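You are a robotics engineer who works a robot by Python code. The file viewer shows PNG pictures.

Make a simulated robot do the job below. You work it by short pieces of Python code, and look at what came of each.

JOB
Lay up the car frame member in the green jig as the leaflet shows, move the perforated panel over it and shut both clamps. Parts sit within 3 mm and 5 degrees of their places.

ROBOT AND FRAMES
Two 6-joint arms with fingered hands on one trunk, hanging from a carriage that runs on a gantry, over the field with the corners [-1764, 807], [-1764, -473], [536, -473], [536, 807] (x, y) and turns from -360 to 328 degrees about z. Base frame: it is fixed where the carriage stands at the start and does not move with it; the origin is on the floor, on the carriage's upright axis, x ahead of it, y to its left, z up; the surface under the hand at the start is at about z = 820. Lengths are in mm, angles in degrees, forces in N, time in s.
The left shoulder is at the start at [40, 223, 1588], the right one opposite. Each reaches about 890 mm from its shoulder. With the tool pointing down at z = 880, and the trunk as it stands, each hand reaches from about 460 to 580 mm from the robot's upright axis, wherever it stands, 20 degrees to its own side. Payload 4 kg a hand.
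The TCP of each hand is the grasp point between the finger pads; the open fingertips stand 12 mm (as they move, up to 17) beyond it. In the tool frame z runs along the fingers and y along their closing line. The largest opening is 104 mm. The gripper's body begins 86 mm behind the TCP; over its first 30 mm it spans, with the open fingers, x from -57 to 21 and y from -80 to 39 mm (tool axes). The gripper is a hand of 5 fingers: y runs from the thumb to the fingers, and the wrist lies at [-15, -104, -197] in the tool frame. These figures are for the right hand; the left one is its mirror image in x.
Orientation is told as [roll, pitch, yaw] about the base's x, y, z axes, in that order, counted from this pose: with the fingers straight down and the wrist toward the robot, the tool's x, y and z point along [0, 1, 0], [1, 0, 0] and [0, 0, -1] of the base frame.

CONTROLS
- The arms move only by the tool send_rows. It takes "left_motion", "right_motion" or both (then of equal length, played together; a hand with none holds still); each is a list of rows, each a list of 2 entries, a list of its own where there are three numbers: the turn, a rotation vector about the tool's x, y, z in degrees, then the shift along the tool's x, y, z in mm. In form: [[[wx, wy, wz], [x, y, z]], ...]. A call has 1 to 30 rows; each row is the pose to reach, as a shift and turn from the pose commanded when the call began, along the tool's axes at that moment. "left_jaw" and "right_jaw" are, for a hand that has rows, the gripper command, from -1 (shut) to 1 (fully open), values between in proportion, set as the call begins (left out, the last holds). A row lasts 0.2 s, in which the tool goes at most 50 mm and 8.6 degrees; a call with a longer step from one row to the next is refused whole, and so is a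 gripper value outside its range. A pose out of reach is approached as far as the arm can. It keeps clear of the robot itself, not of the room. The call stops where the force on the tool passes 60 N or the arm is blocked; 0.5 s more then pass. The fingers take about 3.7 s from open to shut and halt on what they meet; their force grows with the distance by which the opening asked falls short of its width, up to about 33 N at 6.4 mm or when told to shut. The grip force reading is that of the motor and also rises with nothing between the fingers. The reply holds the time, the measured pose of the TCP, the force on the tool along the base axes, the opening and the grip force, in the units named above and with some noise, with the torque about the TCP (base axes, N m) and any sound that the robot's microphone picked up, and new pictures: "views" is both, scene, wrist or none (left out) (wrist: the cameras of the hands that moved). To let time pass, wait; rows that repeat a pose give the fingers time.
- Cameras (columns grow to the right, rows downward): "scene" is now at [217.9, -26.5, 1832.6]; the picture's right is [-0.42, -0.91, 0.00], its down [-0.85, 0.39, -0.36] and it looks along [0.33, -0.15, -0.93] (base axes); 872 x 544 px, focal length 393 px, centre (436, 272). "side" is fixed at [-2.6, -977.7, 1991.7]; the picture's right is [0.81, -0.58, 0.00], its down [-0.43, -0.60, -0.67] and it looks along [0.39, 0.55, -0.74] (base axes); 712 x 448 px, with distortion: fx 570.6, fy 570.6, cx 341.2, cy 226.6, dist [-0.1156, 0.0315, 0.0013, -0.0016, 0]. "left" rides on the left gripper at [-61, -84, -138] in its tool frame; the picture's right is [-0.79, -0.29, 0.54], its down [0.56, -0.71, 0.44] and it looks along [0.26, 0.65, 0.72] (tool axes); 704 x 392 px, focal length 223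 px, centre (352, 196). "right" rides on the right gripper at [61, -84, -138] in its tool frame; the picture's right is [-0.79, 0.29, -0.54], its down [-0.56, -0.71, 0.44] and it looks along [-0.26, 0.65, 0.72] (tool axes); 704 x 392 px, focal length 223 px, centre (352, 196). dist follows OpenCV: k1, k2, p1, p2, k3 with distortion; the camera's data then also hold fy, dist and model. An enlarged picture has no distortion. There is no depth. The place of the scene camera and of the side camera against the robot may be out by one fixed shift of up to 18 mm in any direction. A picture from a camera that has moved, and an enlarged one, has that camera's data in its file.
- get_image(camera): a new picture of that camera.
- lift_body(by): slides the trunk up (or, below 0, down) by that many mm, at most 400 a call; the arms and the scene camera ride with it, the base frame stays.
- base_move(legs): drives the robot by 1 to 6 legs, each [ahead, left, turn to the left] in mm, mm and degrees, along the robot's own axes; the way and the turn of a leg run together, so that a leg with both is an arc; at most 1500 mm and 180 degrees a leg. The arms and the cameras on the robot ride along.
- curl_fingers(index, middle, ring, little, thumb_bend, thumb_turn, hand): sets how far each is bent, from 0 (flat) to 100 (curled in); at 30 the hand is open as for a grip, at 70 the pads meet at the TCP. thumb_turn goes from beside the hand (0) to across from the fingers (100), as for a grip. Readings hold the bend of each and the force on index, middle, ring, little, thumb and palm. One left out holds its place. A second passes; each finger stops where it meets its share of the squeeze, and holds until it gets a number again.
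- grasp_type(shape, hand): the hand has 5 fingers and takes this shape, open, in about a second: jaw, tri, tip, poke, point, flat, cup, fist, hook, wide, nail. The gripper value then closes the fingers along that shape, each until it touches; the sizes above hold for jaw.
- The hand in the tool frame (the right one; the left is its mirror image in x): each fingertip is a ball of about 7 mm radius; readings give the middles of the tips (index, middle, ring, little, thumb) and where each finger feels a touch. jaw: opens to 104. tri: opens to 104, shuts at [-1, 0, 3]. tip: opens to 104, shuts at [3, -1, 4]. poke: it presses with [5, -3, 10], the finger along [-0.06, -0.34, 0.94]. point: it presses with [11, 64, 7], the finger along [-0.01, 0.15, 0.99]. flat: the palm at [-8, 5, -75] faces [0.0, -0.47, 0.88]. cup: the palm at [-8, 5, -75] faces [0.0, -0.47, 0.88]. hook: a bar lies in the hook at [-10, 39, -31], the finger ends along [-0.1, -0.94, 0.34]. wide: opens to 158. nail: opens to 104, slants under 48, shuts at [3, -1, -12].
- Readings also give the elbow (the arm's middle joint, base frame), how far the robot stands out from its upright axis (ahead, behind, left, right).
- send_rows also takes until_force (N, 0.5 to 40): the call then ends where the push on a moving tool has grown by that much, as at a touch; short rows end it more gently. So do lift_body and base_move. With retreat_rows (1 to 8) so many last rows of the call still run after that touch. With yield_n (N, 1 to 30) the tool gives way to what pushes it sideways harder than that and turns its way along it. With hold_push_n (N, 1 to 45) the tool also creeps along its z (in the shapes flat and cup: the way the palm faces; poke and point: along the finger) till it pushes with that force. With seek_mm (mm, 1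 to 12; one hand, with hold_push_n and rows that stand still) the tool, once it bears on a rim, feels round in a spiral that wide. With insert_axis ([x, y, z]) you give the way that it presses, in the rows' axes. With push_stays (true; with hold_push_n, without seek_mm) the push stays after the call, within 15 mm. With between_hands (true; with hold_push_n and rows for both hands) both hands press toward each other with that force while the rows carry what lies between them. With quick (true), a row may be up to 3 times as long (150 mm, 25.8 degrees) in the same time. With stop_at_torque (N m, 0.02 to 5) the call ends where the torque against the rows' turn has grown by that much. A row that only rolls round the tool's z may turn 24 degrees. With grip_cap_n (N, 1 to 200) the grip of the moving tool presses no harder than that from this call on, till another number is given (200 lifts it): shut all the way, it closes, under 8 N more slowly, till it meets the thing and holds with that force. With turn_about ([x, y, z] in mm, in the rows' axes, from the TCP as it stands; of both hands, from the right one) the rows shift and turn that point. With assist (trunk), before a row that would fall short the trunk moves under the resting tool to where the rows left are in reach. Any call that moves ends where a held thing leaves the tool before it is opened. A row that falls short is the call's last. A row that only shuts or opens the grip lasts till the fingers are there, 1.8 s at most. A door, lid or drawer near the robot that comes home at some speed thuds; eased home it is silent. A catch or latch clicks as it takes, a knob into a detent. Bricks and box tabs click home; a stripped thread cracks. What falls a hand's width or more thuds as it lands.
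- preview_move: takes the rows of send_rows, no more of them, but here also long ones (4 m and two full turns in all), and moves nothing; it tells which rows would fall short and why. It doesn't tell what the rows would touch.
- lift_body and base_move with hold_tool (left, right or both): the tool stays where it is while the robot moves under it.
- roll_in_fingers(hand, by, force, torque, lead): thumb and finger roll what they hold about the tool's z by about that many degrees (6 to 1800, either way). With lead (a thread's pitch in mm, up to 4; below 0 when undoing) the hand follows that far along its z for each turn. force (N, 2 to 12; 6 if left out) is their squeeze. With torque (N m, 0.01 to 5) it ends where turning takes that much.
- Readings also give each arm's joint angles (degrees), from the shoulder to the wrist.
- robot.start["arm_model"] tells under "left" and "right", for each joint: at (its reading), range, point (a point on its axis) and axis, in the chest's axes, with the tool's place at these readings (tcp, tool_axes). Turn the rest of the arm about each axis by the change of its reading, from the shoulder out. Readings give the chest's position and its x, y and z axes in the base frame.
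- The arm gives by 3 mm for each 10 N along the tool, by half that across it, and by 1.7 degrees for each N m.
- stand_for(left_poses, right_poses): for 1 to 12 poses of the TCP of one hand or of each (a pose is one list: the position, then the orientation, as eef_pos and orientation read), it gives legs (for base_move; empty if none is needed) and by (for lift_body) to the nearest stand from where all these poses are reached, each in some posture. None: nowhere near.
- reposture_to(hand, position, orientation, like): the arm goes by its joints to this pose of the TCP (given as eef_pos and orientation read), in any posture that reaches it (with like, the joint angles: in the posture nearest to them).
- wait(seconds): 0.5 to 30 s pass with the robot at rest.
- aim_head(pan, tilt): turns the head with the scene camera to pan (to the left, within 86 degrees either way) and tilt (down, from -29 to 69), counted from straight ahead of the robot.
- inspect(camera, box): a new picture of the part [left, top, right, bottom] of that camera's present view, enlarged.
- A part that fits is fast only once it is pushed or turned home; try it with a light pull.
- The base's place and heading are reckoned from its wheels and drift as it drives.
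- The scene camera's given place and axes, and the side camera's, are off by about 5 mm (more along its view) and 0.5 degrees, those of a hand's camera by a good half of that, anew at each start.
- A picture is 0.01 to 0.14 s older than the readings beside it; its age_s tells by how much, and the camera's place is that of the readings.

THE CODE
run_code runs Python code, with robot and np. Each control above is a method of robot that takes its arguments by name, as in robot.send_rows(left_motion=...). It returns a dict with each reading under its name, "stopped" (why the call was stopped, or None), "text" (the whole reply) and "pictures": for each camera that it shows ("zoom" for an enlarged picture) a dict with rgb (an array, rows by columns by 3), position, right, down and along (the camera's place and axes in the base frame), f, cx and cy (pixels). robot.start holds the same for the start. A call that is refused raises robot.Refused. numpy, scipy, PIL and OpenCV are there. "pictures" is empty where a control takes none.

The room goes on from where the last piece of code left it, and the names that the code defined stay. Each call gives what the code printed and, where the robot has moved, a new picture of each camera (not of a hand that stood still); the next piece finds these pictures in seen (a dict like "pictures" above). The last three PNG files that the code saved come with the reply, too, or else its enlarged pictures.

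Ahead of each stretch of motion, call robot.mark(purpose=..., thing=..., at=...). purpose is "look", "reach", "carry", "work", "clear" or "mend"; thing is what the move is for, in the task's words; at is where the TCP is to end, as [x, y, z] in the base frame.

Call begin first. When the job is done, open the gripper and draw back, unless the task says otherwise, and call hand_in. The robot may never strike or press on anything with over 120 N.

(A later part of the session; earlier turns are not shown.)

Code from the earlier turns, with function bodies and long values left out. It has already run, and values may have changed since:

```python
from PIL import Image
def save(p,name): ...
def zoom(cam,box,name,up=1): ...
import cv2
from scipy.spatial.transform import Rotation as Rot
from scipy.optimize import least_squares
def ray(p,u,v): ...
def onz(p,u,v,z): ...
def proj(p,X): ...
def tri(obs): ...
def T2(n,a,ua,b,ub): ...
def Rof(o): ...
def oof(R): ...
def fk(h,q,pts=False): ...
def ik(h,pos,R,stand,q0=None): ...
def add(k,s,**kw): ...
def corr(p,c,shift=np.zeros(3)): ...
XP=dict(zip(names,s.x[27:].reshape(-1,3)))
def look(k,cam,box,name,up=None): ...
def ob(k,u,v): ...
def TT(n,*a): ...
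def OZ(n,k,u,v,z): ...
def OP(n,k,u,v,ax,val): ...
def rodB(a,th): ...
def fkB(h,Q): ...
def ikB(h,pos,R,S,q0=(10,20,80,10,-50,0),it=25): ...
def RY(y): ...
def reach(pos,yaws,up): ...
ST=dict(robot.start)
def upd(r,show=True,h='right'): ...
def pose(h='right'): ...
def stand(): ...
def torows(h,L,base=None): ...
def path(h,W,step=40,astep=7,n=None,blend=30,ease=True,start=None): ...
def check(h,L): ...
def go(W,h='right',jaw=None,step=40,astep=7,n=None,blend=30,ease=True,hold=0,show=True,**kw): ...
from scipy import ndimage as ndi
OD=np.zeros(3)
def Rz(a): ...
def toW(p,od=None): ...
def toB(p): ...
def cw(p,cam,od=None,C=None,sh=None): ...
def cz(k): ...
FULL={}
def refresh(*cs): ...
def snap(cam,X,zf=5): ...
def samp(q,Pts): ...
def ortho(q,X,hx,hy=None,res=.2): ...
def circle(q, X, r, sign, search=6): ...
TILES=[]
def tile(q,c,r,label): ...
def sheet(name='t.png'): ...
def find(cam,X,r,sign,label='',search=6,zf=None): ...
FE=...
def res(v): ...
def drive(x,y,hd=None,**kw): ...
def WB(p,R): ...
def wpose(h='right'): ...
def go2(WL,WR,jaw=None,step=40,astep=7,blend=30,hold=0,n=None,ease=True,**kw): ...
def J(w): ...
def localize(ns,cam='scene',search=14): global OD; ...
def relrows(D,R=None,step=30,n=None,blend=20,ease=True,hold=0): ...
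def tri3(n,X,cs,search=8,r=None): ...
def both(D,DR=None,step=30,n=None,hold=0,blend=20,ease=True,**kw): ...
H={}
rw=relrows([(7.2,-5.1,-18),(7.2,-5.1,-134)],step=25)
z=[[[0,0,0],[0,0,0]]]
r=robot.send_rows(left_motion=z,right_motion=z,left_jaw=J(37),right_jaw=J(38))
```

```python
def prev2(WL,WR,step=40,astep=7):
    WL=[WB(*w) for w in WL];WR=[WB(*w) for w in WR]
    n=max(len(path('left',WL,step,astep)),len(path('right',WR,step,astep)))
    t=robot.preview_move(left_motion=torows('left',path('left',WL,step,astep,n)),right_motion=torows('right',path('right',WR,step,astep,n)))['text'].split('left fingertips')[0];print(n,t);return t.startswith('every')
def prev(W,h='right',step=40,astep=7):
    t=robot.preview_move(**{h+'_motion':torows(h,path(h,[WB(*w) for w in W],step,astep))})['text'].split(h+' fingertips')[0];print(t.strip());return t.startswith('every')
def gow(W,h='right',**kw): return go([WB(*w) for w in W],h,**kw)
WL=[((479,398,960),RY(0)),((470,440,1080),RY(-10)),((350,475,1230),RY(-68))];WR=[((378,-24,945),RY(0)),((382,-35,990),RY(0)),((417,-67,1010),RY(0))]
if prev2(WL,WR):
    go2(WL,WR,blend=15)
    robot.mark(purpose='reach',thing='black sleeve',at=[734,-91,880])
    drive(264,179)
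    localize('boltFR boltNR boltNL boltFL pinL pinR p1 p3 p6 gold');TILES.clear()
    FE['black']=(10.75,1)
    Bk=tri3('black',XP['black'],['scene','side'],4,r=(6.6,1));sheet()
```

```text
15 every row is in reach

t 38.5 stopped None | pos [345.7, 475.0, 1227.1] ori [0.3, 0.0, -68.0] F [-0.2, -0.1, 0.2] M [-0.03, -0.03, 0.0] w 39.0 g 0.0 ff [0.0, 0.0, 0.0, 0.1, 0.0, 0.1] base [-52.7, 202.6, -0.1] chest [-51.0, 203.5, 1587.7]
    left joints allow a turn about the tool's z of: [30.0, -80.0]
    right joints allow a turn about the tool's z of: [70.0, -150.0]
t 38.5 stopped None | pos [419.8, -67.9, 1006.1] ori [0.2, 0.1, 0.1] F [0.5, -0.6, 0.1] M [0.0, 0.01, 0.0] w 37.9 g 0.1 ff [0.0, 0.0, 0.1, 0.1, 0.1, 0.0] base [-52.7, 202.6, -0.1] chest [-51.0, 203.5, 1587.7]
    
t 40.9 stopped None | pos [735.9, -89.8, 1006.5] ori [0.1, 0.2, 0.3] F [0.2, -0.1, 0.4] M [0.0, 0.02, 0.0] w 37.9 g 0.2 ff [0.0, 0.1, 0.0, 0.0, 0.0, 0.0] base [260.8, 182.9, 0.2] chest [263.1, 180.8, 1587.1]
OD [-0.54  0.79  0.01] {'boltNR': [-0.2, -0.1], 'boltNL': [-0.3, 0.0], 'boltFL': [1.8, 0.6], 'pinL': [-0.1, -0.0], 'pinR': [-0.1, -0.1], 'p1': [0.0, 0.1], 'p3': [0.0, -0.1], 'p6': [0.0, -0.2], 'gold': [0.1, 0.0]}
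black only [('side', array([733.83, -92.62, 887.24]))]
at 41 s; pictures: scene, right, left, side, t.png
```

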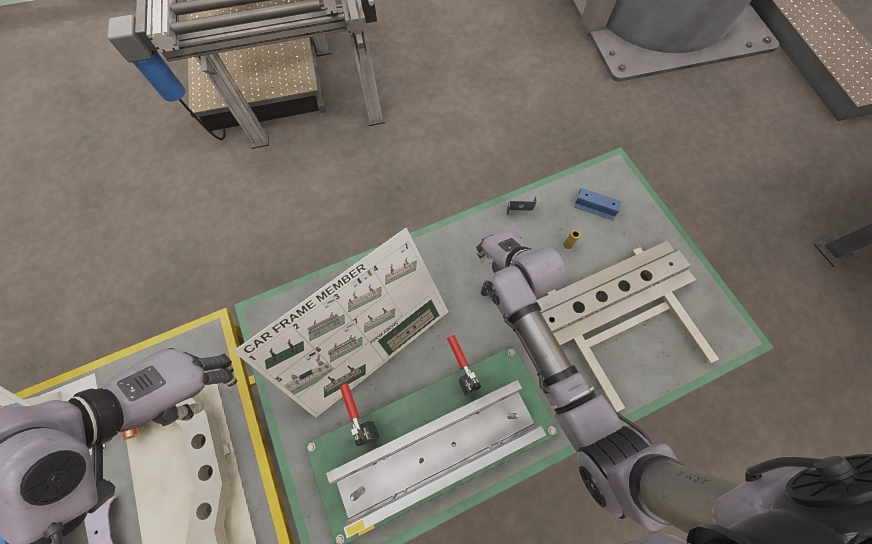

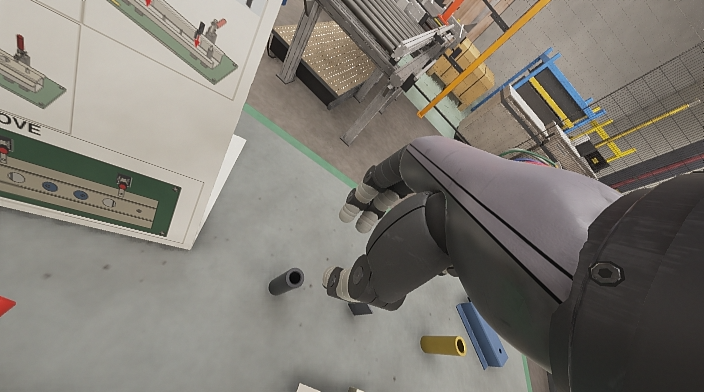

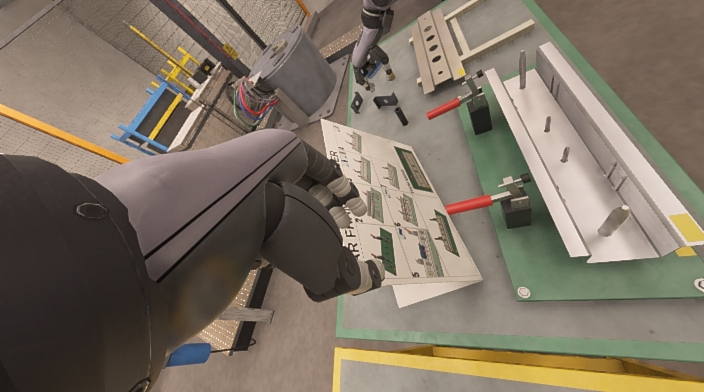

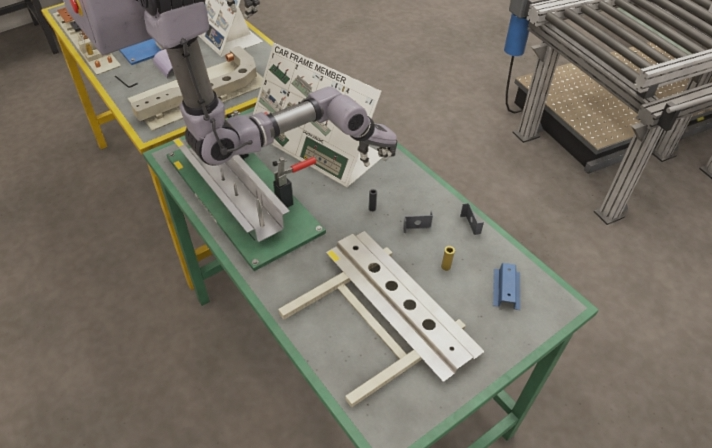

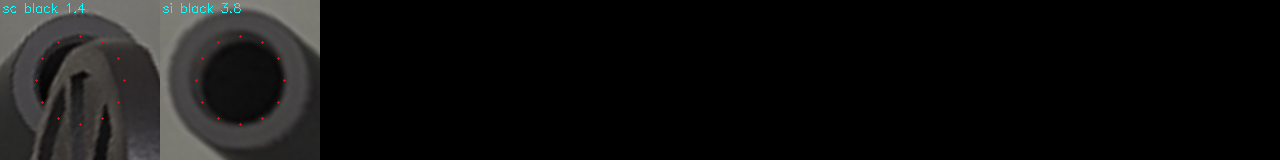

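```python
def overlay(cam,X,pts,zf=5,up=1.0,rad=7):
    p=snap(cam,X,zf)
    if p is None: return np.zeros((400,640,3),np.uint8)
    q=cw(p,cam);im=np.asarray(p['rgb']).astype(np.uint8).copy()
    for Y in pts:
        u,v=proj(q,Y);d=(Y-q['position']);n=d/np.linalg.norm(d);a=np.cross(n,[0,0,1]);a/=np.linalg.norm(a);b=np.cross(n,a)
        for t in np.linspace(0,2*np.pi,24,endpoint=False):
            uu,vv=proj(q,Y+rad*(a*np.cos(t)+b*np.sin(t)));cv2.circle(im,(int(uu),int(vv)),1 if cam=='right' else 0,(255,0,0),-1)
    return im,q
def tips(h='right'):
    p,R=wpose(h);return p+np.array(ST[h+'_fingertips'])@R.T
def quad(X,pts=(),name='q.png',half=55,cs=('right','left','scene','side'),rad=7):
    T=[]
    for c in cs:
        r=overlay(c,X,pts,2.2 if np.linalg.norm(np.array(X)-FULL[c]['position'])<330 else 5.8,rad=rad)
        if not isinstance(r,tuple): T.append(np.zeros((480,640,3),np.uint8));continue
        im,q=r;u,v=proj(q,X);s=half*q['f']/((np.array(X)-q['position'])@q['along'])
        k=240/s;M=np.array([[k,0,320-k*u],[0,k,240-k*v]]);T.append(cv2.warpAffine(im,M,(640,480),flags=cv2.INTER_CUBIC))
    Image.fromarray(np.vstack([np.hstack(T[:2]),np.hstack(T[2:])])).save(name)
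refresh();T=tips();quad(wpose()[0],T[[0,1,4]],half=45)
for n,r in(('black',(6.6,1)),('gold',(12.75,-1))):
    o=find('right',XP[n],*r,label=n);print(n,o['c']-XP[n],o['r'])
TILES.clear()
```

```text
black [-0.27 -0.69  0.  ] 7.026549953282836
gold [-0.88 -1.34  0.  ] 12.896653439345446
at 41 s; pictures: q.png
```

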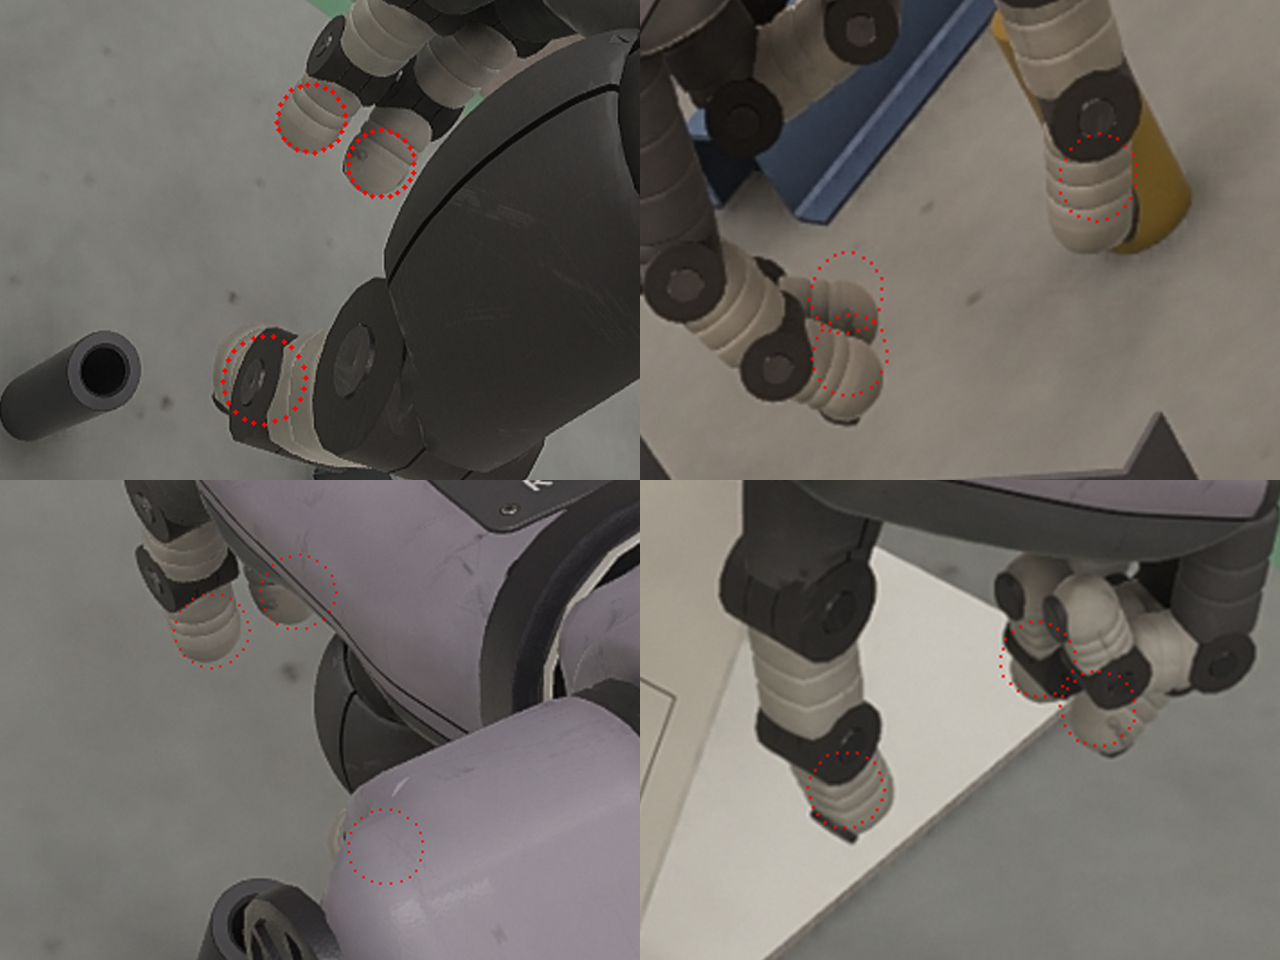

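```python
TO={'right':np.array([0,.7,-3.5]),'left':np.array([0,0,-3.5])}
def WB(p,R,h='right'): return toB(np.array(p,float)-TO[h]),Rz(-OD[2])@R
def wpose(h='right'):
    p,R=pose(h);return toW(p)+TO[h],Rz(OD[2])@R
def grip(w=None,cap=None,h='right',n=1):
    a={h+'_motion':[[[0,0,0],[0,0,0]]]*n,h+'_jaw':-1 if w is None else J(w)}
    if cap: a['grip_cap_n']=cap
    r=upd(robot.send_rows(**a),h=h);print(ST[h+'_fingertips'],wpose(h)[0]);return r
gow([((734,-91.6,925),RY(0)),((734,-91.6,879),RY(0))],step=30)
print(wpose()[0])
grip(cap=12)
refresh();quad(wpose()[0],half=55)
```

```text
t 42.7 stopped None | pos [735.5, -90.5, 882.7] ori [0.0, -0.2, -0.2] F [-0.3, -1.2, 0.7] M [0.02, 0.03, 0.03] w 37.9 g 0.0 ff [0.1, 0.0, 0.0, 0.0, 0.0, 0.1] base [261.2, 182.8, 0.2] chest [263.6, 180.9, 1587.1]
    right joints allow a turn about the tool's z of: [0.0, -60.0]
[735.   -88.97 879.2 ]
t 44.6 stopped None | pos [735.2, -90.2, 882.6] ori [0.1, -0.1, -0.3] F [0.2, -0.1, 0.2] M [0.02, 0.01, 0.01] w 12.7 g 9.5 ff [5.8, 3.5, 0.0, 0.0, 9.0, 0.0] base [261.2, 182.8, 0.2] chest [263.6, 180.9, 1587.1]
    right_touch: [[4.7, 5.6, 4.4], [-6.6, 7.9, 3.7], -, -, [-0.5, -12.9, 3.6]]
    right joints allow a turn about the tool's z of: [0.0, -60.0]
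[[7.2, 9.7, 4.2], [-9.8, 11.2, 3.6], [-27.3, -6.7, -60.1], [-42.3, -8.5, -66.7], [0.7, -17.9, 3.8]] [734.7  -88.67 879.1 ]
at 45 s; pictures: scene, right, side, q.png
```

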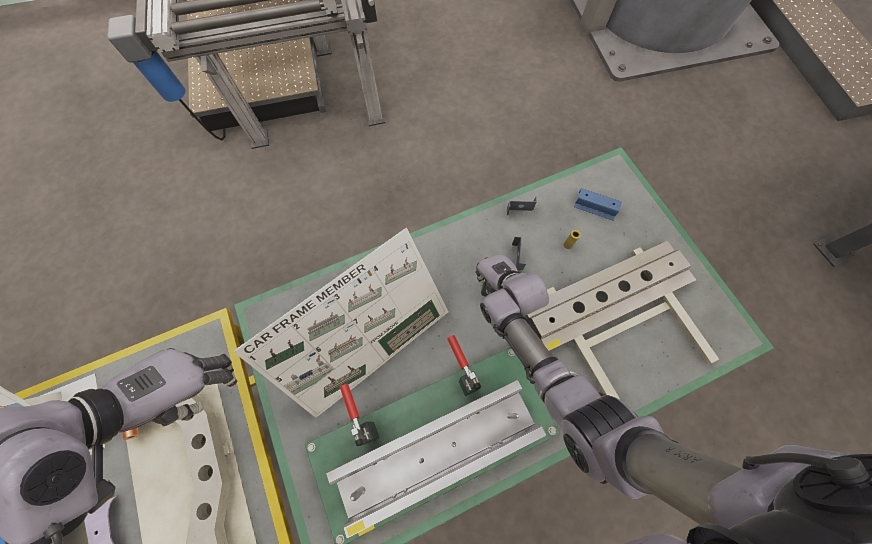

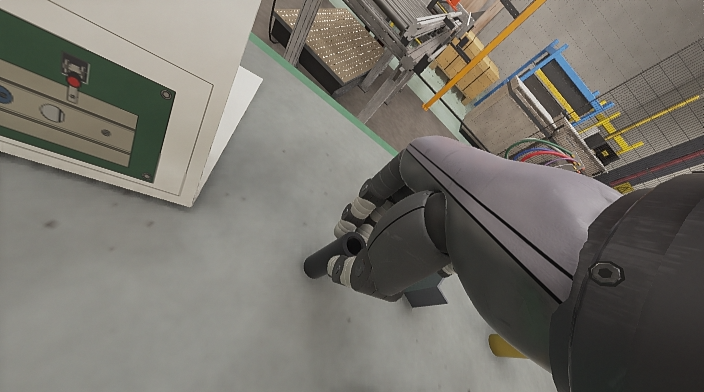

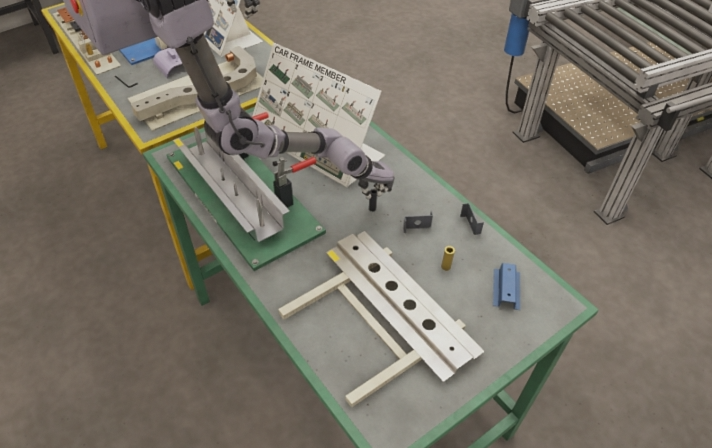

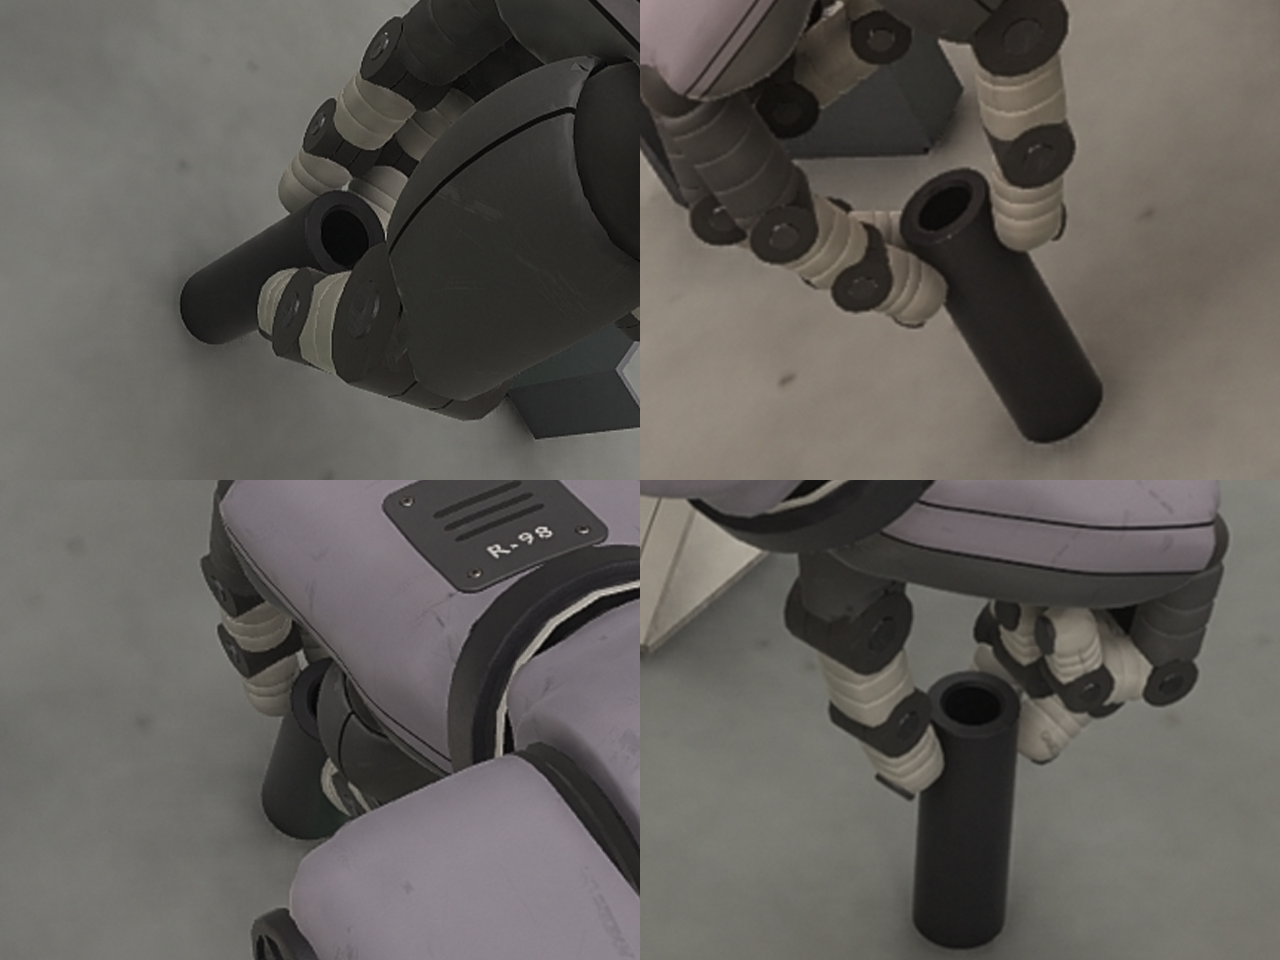

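```python
def edgefit(qs,model,v0,prior,sr=(4,2.5,1.5,1.0),show=None):
    # model(v,q)-> (points, tangents); fits v to colour edges in the pictures qs
    v=np.array(v0,float)
    for R_ in sr:
        M=[]
        for q in qs:
            Pm,Tm=model(v,q);uv=proj(q,Pm);t=proj(q,Pm+Tm*.1)-uv;t/=np.linalg.norm(t,axis=1,keepdims=True)+1e-12;nr=np.c_[-t[:,1],t[:,0]]
            k=q['f']/((Pm-q['position'])@q['along']);ss=np.linspace(-R_,R_,41)
            S=uv[:,None]+nr[:,None]*(ss[None,:,None]*k[:,None,None])-.5
            I=cv2.remap(np.sqrt(np.asarray(q['rgb']).astype(np.float32)),S[...,0].astype(np.float32),S[...,1].astype(np.float32),cv2.INTER_LINEAR,borderMode=cv2.BORDER_REPLICATE)
            g=np.linalg.norm(ndi.gaussian_filter1d(I,.25/(ss[1]-ss[0]),axis=1,order=1,mode='nearest'),axis=2)/(ss[1]-ss[0])
            j=(g*(1-.4*(ss/R_)**2)).argmax(1);gm=g[np.arange(len(j)),j];w=np.clip(gm/1.5,0,1)*(j>0)*(j<40)
            M.append((uv+nr*(ss[j]*k)[:,None],nr,k,w,v.copy()))
        def f(x): return np.concatenate([((proj(q,model(x,q)[0])-E)*nr).sum(1)/k*w for q,(E,nr,k,w,_) in zip(qs,M)]+[(x-v0)/prior*.3])
        s=least_squares(f,v,loss='cauchy',f_scale=max(.25,R_/4));v=s.x
    if show:
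        T=[]
        for q in qs:
            Pm,_=model(v,q);X=Pm.mean(0);u,w=proj(q,X);k=240/(show*q['f']/((X-q['position'])@q['along']))
            im=cv2.warpAffine(np.asarray(q['rgb']).astype(np.uint8),np.array([[k,0,320-k*u],[0,k,240-k*w]]),(640,480),flags=cv2.INTER_CUBIC)
            im=(255*(im/255.)**.75).astype(np.uint8)
            for a,b in (proj(q,Pm)-.5-[u,w])*k+[320,240]: cv2.circle(im,(int(round(a)),int(round(b))),1,(255,0,0),-1)
            T.append(im)
        while len(T)%2: T.append(np.zeros_like(T[0]))
        Image.fromarray(np.vstack([np.hstack(T[i:i+2]) for i in range(0,len(T),2)])).save('f.png')
    return v,np.median(np.abs(s.fun))
def cyl(r,L=68,upto=44):
    def m(v,q):
        b=v[:3];a=np.array([np.radians(v[3]),np.radians(v[4]),1]);a/=np.linalg.norm(a)
        d=q['position']-b;d-=a*(d@a);D=np.linalg.norm(d);d/=D;e=np.cross(a,d);c=r/D;s=np.sqrt(1-c*c);Pm=[];Tm=[]
        for h in np.linspace(2,upto,16):
            for sg in(1,-1): Pm.append(b+a*h+r*(c*d+sg*s*e));Tm.append(a)
        for t in np.linspace(-1.3,1.3,12): Pm.append(b+r*(d*np.cos(t)+e*np.sin(t)));Tm.append(-d*np.sin(t)+e*np.cos(t))
        return np.array(Pm),np.array(Tm)
    return m
def views(X,cs):
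    out=[]
    for c in cs:
        p=snap(c,X,2.2 if np.linalg.norm(np.array(X)-FULL[c]['position'])<330 else 5.8)
        if p is not None: out.append(cw(p,c))
    return out
def carry(tx,ty,hd=None,h='right'):
    p=wpose(h)[0];b=toW([*stand()[:2],0]);turn=0 if hd is None else hd-OD[2]-stand()[2]
    rel=Rz(turn)@(p-b);return drive(tx-rel[0],ty-rel[1],hd)
robot.mark(purpose='carry',thing='black sleeve',at=[430,3,921])
gow([((734.7,-88.7,920),RY(0)),((730,-140,1036),RY(0))],step=35)
carry(430,4)
localize('boltFR boltNR boltNL pinL pinM1 pinM2 p1 p3 p6 gold');TILES.clear()
p=wpose()[0];b0=p+[-2,-2,-60]
v,e=edgefit(views(b0+[0,0,15],['right','left','scene','side']),cyl(10.75),np.r_[b0,0,0],np.array([5,5,5,5,5]),show=55);print(p,v,e,XP['pinR'])
```

```text
t 46.5 stopped None | pos [728.7, -143.1, 1038.0] ori [-0.1, -0.1, 0.4] F [-0.3, -0.1, -1.2] M [0.03, -0.04, 0.02] w 10.1 g 11.6 ff [7.5, 4.7, 0.0, 0.0, 11.6, 0.1] base [261.2, 182.8, 0.2] chest [263.5, 180.9, 1587.1]
    right_touch: [[3.6, 6.4, 5.6], [-7.4, 7.4, 3.7], -, -, [0.1, -13.1, 3.3]]
    right joints allow a turn about the tool's z of: [170.0, -160.0]
t 48.8 stopped None | pos [429.1, 2.8, 1039.8] ori [0.0, -0.2, 0.6] F [-0.4, -0.3, -1.1] M [-0.01, 0.01, 0.0] w 10.1 g 12.4 ff [7.6, 4.6, 0.0, 0.0, 11.4, 0.0] base [-39.2, 327.4, 0.3] chest [-37.0, 325.7, 1588.2]
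    right_touch: [[4.7, 5.8, 5.3], [-6.8, 8.0, 4.4], -, -, [0.1, -13.0, 3.4]]
OD [-0.73 -0.02 -0.01] {'boltNL': [-0.0, 0.1], 'pinL': [0.1, -0.0], 'pinM1': [-0.1, -0.1], 'pinM2': [-0.0, 0.1], 'p1': [0.0, 0.0], 'p3': [-0.0, -0.1], 'p6': [0.0, -0.1], 'gold': [-0.0, 0.1]}
[ 428.33    3.48 1036.3 ] [427.17  -3.73 972.38   1.47   2.99] 0.2652423185716931 [428.13   2.28 959.26]
at 49 s; pictures: scene, right, left, side, f.png
```

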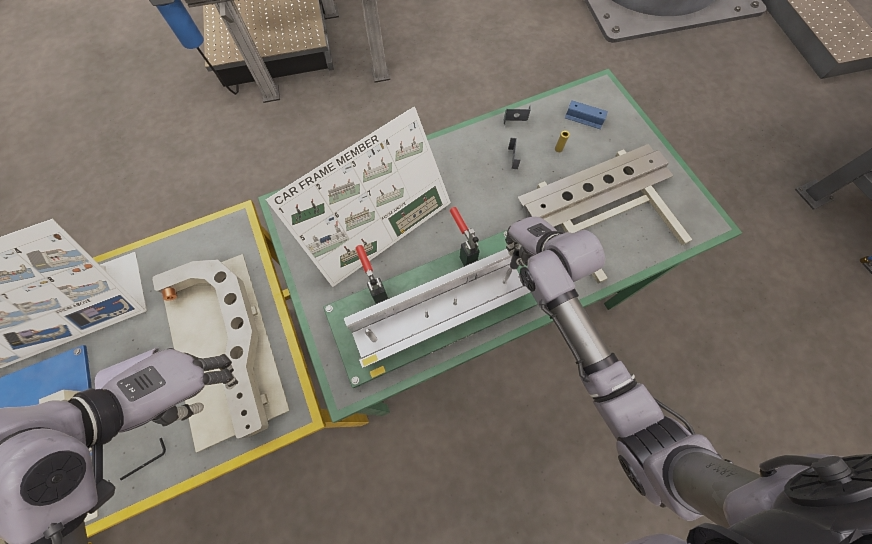

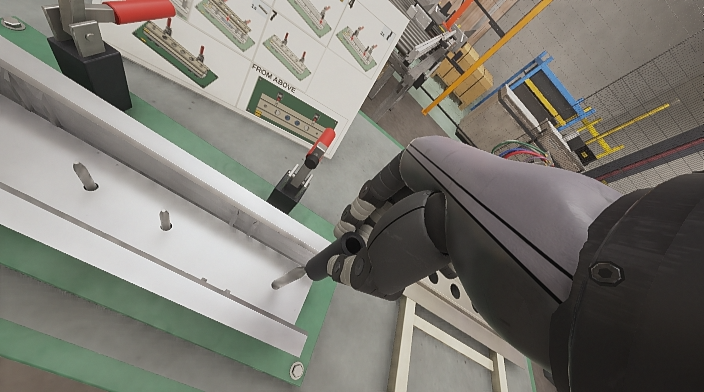

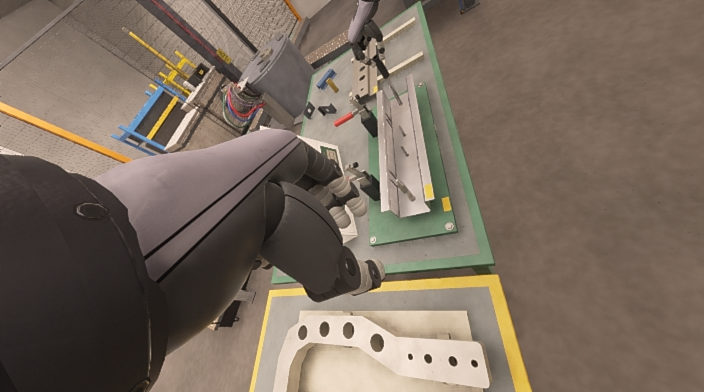

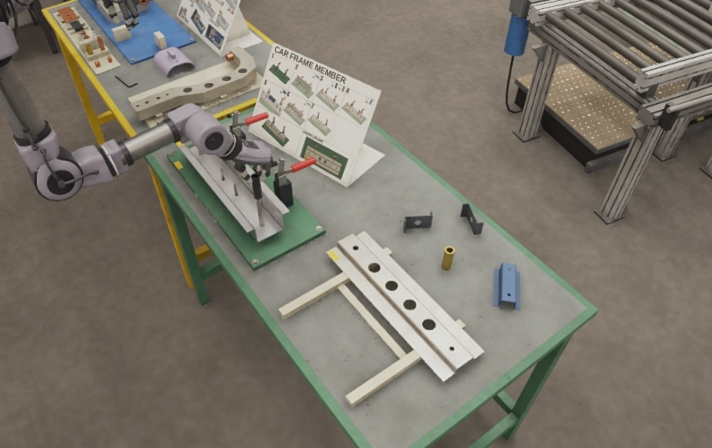

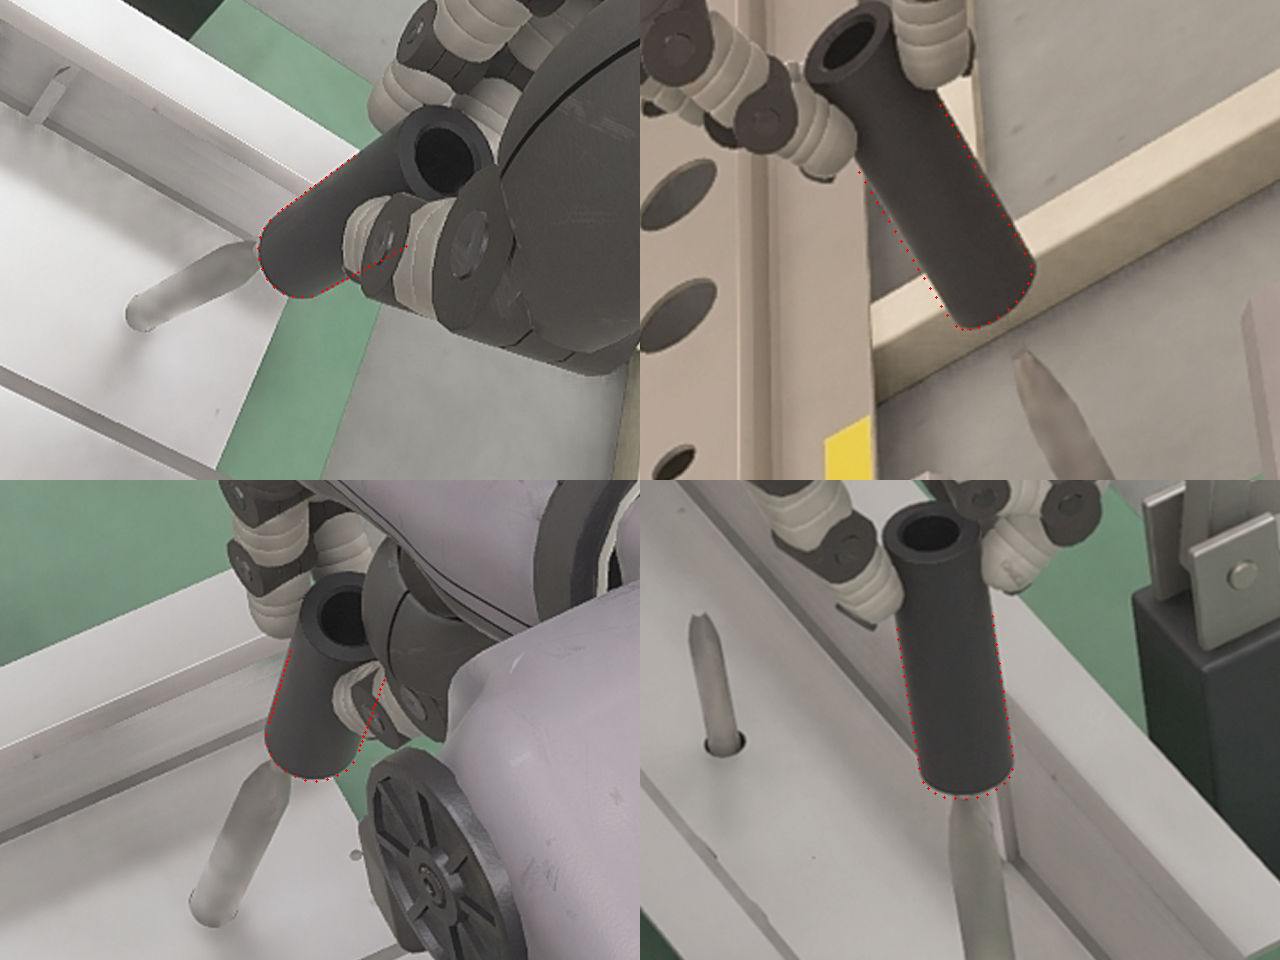

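```python
def relmove(Ws,about=None,h='right',**kw):
    # Ws: list of (shift, rotvec in degrees) in world axes, about a world point
    p,R=wpose(h);about=p if about is None else np.array(about,float);W=[]
    for d,w in Ws:
        M=Rot.from_rotvec(np.radians(w)).as_matrix();W.append(WB(about+d+M@(p-about),M@R,h))
    return go(W,h,**kw)
def fitcyl(r,v0,cs=('scene','side'),upto=44):
    refresh();v,e=edgefit(views(v0[:3]+[0,0,15],cs),cyl(r,upto=upto),v0,np.array([5,5,5,5,5]),show=55);print('cyl',v,round(e,2));return v
v1=fitcyl(10.75,v);v2=fitcyl(10.75,v,('scene','side','right'));v=(v1+v2)/2
w=np.array([v[4],-v[3],0]);d=np.r_[XP['pinR'][:2],963.5]-v[:3];print(d,w)
relmove([(d,w)],about=v[:3],n=2)
v=fitcyl(10.75,np.r_[XP['pinR'][:2],963.5,0,0]);v2=fitcyl(10.75,v,('scene','side','right','left'))
```

```text
cyl [427.43  -3.16 973.16   1.44   3.02] 0.05
cyl [427.27  -3.36 973.35   1.42   2.63] 0.13
[ 0.78  5.54 -9.75] [ 2.82 -1.43  0.  ]
t 50.4 stopped None | pos [427.8, 5.5, 1028.8] ori [3.1, -1.5, 0.5] F [-0.5, -0.5, -1.7] M [-0.04, 0.0, -0.05] w 10.7 g 12.3 ff [8.0, 5.4, 0.0, 0.0, 12.2, 0.0] base [-39.7, 327.6, 0.3] chest [-37.7, 326.7, 1587.5]
    right_touch: [[3.9, 5.6, 3.4], [-7.6, 6.2, 3.2], -, -, [0.2, -12.2, 2.8]]
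    right joints allow a turn about the tool's z of: [170.0, -160.0]
cyl [427.91   3.74 962.93   0.3   -0.66] 0.05
cyl [427.83   3.53 963.12   0.51  -0.54] 0.18
at 50 s; pictures: scene, right, side, f.png
```

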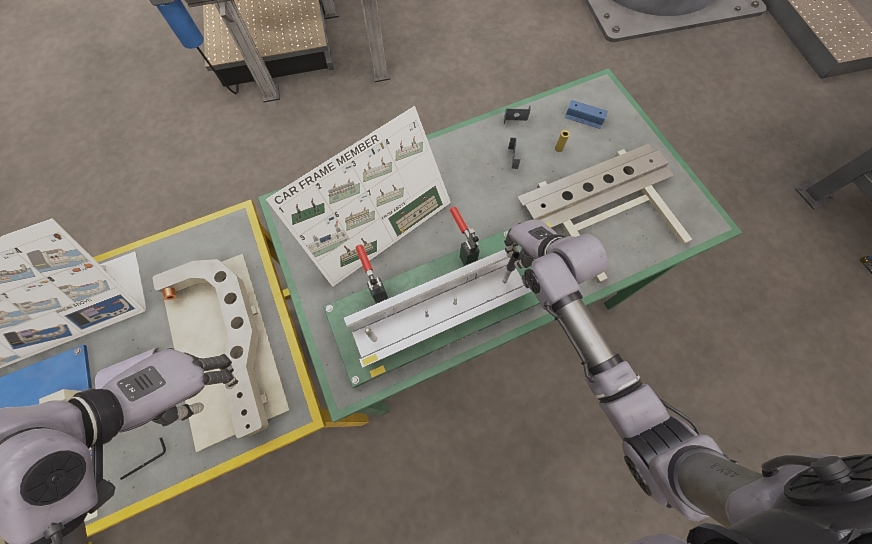

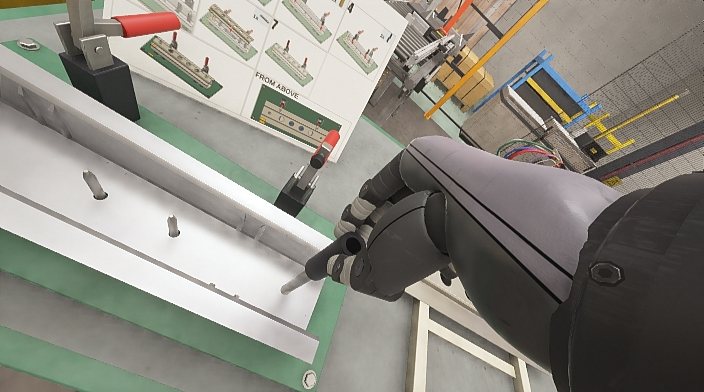

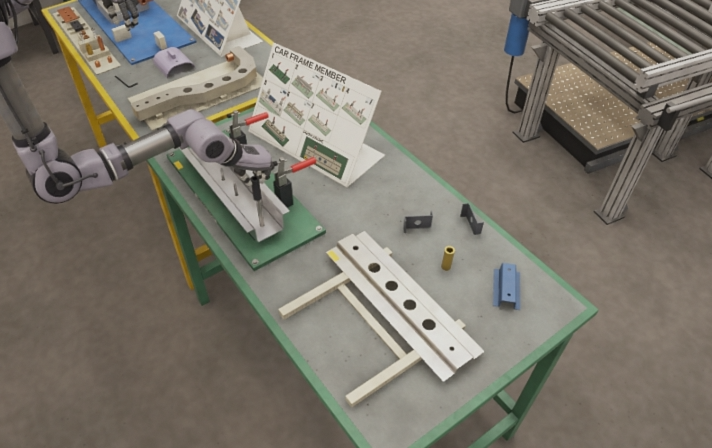

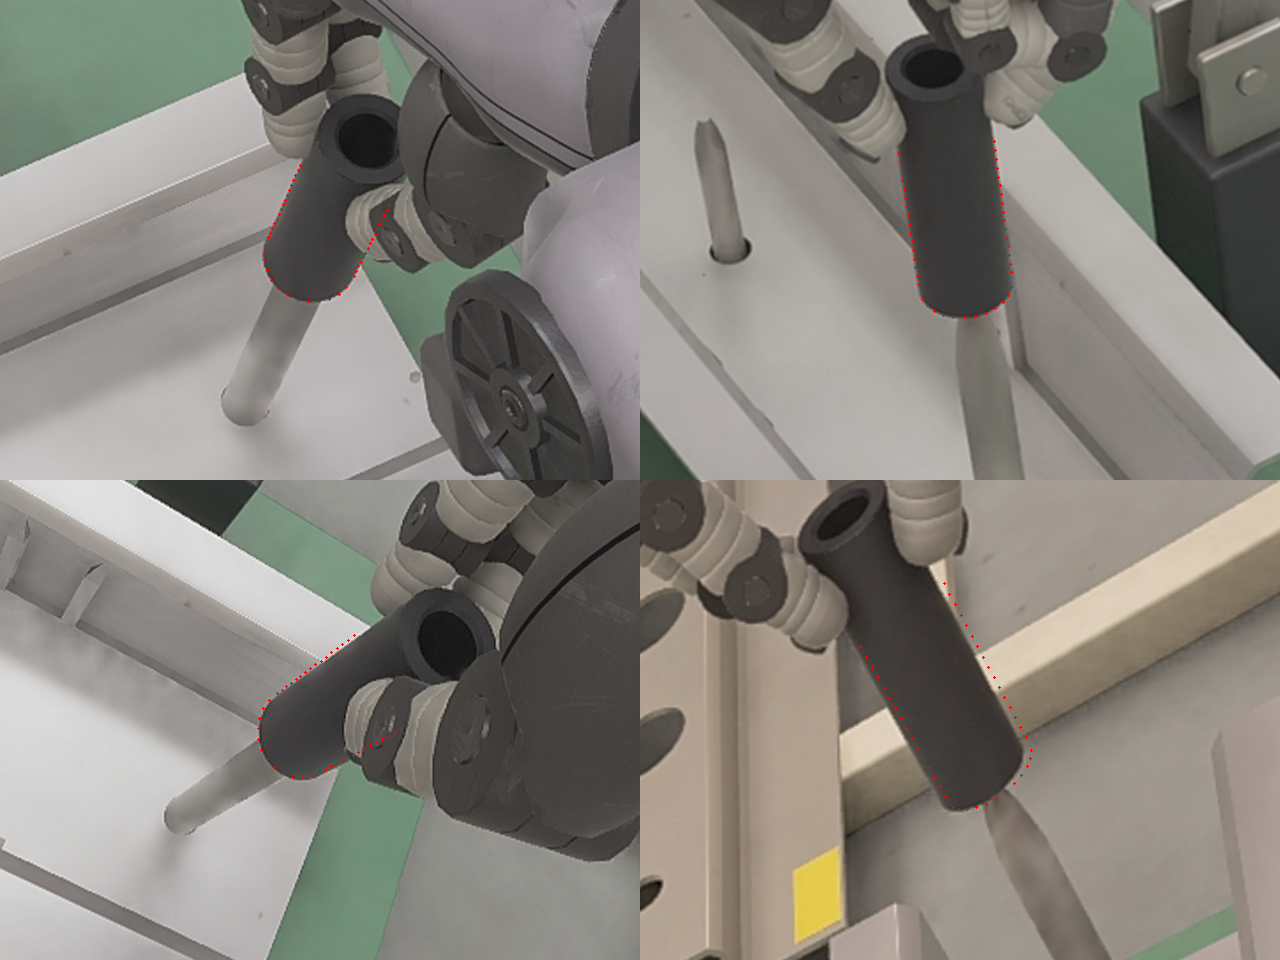

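```python
O3=np.zeros(3)
relmove([((0,-1,-6),O3),((0,-1,-106),O3)],step=10,blend=2,until_force=6)
refresh();quad(np.r_[XP['pinR'][:2],900],half=65);print(wpose()[0])
```

```text
t 55.1 stopped None | pos [430.7, 4.2, 924.1] ori [3.1, -1.6, 0.5] F [-1.3, 0.4, 3.1] M [-0.02, 0.05, 0.01] w 10.8 g 12.1 ff [8.0, 4.8, 0.1, 0.0, 13.1, 0.1] base [-39.7, 327.6, 0.3] chest [-37.7, 326.6, 1587.6]
    right_touch: [[3.4, 5.2, 3.9], [-7.2, 7.0, 3.6], -, -, [-0.5, -13.3, 3.2]]
    right joints allow a turn about the tool's z of: [120.0, -80.0]
[429.93   4.88 920.6 ]
at 55 s; pictures: scene, right, side, q.png
```

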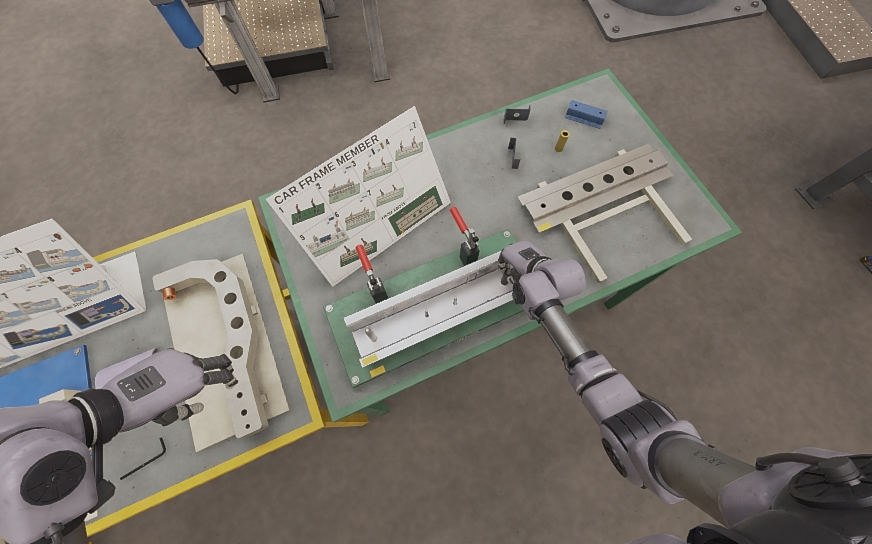

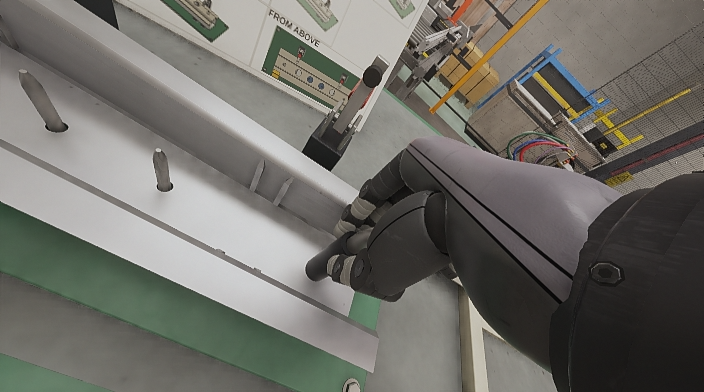

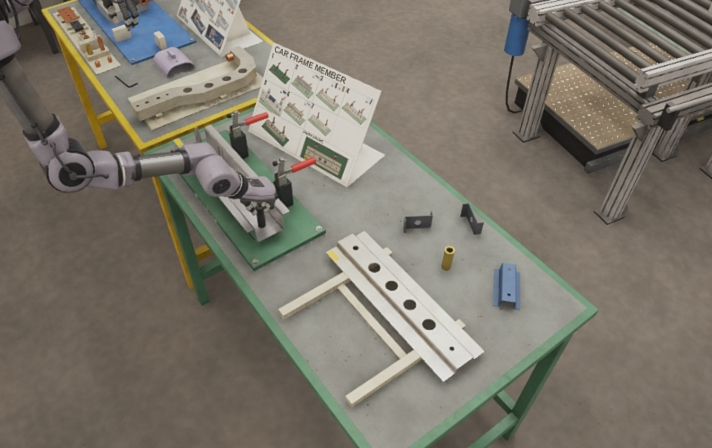

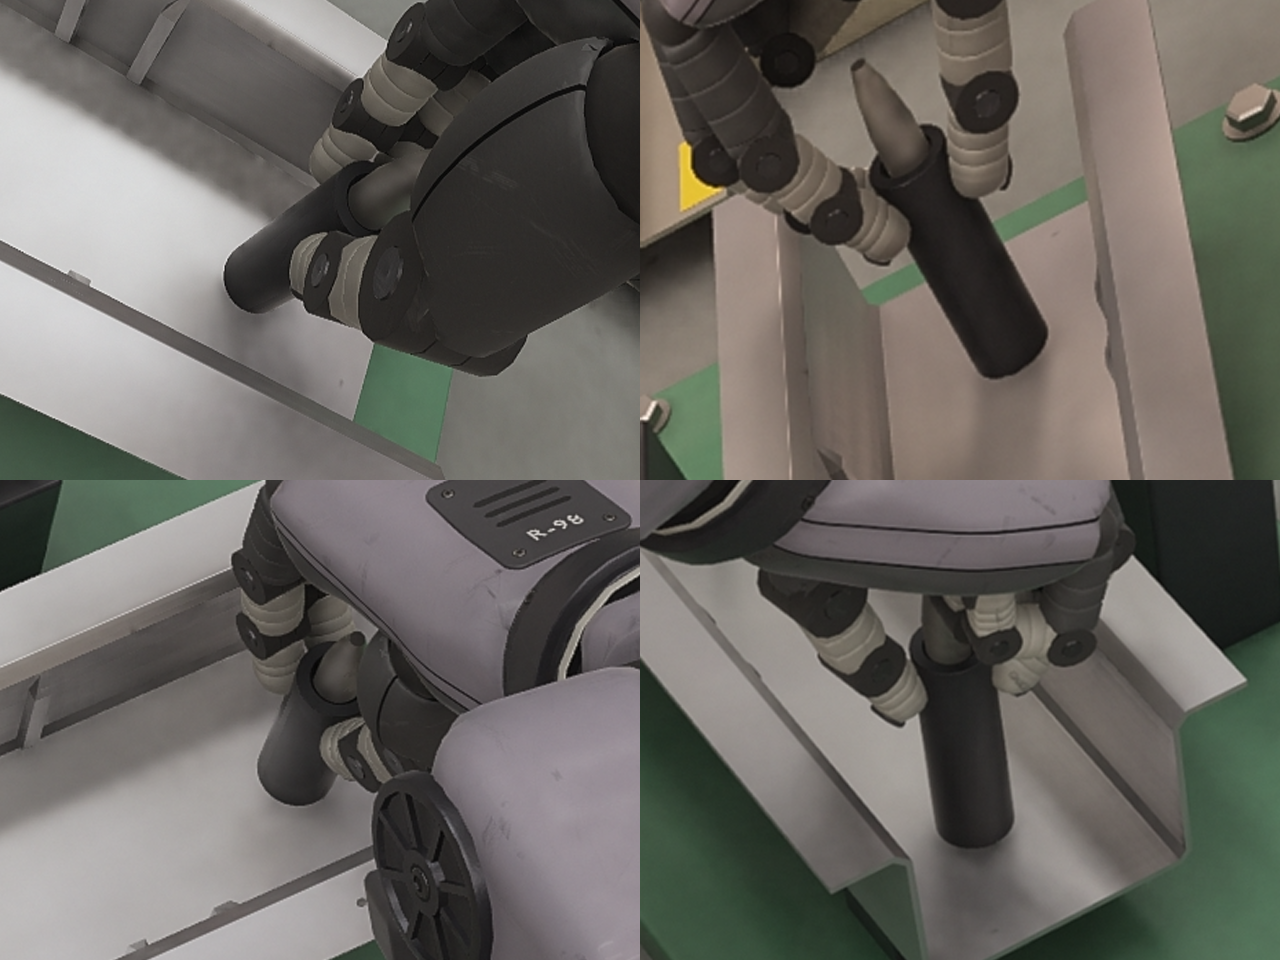

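```python
robot.mark(purpose='clear',thing='black sleeve',at=[429,3,995])
grip(42)
gow([((429.5,4,995),RY(0))],step=30)
vb=fitcyl(10.75,np.r_[XP['pinR'][:2],858,0,0],upto=62)
robot.mark(purpose='reach',thing='gold sleeve',at=[765,-373,882])
carry(764,-373)
localize('boltFR boltNR boltNL pinL pinR pinM1 pinM2 p1 p2 p3 p6 b1 b2');TILES.clear()
gow([((764.5,-372.8,908),RY(0))],step=30)
refresh();print(wpose()[0]);o=find('right',XP['gold'],12.75,-1,'gold');print(o['c']-XP['gold']);TILES.clear()
quad(wpose()[0]-[0,0,10],tips()[[0,1,4]],half=55)
```

```text
t 58.5 stopped None | pos [428.2, 5.4, 924.3] ori [3.1, -1.6, 0.5] F [0.0, -0.6, 0.0] M [0.0, 0.0, 0.02] w 42.1 g 0.0 ff [0.0, 0.0, 0.0, 0.0, 0.1, 0.1] base [-39.7, 327.6, 0.3] chest [-37.8, 326.6, 1587.5]
    right joints allow a turn about the tool's z of: [120.0, -80.0]
[[8.3, 27.9, 4.3], [-10.5, 27.7, 3.9], [-25.8, -7.1, -56.6], [-42.2, -9.9, -61.8], [0.6, -28.2, 3.8]] [427.43   6.08 920.8 ]
t 59.8 stopped None | pos [430.7, 2.2, 997.5] ori [-0.1, -0.2, 0.0] F [0.0, 0.6, 0.2] M [-0.03, 0.01, 0.0] w 42.1 g 0.0 ff [0.1, 0.0, 0.0, 0.0, 0.0, 0.0] base [-39.7, 327.6, 0.3] chest [-37.7, 326.6, 1587.5]
    right joints allow a turn about the tool's z of: [160.0, -130.0]
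cyl [428.07   2.38 859.33   0.     0.02] 0.05
t 62.9 stopped None | pos [769.6, -362.0, 998.0] ori [-0.5, -0.2, 0.6] F [-0.3, -0.6, -0.4] M [-0.02, -0.04, 0.03] w 42.1 g 0.0 ff [0.0, 0.1, 0.0, 0.0, 0.0, 0.0] base [299.9, -43.5, 0.8] chest [297.3, -41.5, 1586.6]
OD [ 0.17  1.1  -0.  ] {'boltFR': [-0.0, 0.0], 'boltNR': [-0.1, 0.0], 'pinR': [-0.0, -0.0], 'p1': [0.1, 0.1], 'p2': [0.0, 0.0], 'p3': [0.0, -0.0], 'p6': [-0.0, -0.1]}
t 64.3 stopped None | pos [766.0, -376.2, 912.9] ori [0.3, -0.1, 0.1] F [0.0, -0.4, -0.6] M [-0.02, 0.02, 0.06] w 42.1 g 0.0 ff [0.0, 0.1, 0.0, 0.0, 0.0, 0.1] base [300.3, -43.8, 0.8] chest [297.6, -41.7, 1586.6]
    right joints allow a turn about the tool's z of: [110.0, -70.0]
[ 766.14 -374.42  909.4 ]
[0.12 0.34 0.  ]
at 64 s; pictures: scene, right, left, side, f.png, q.png
```

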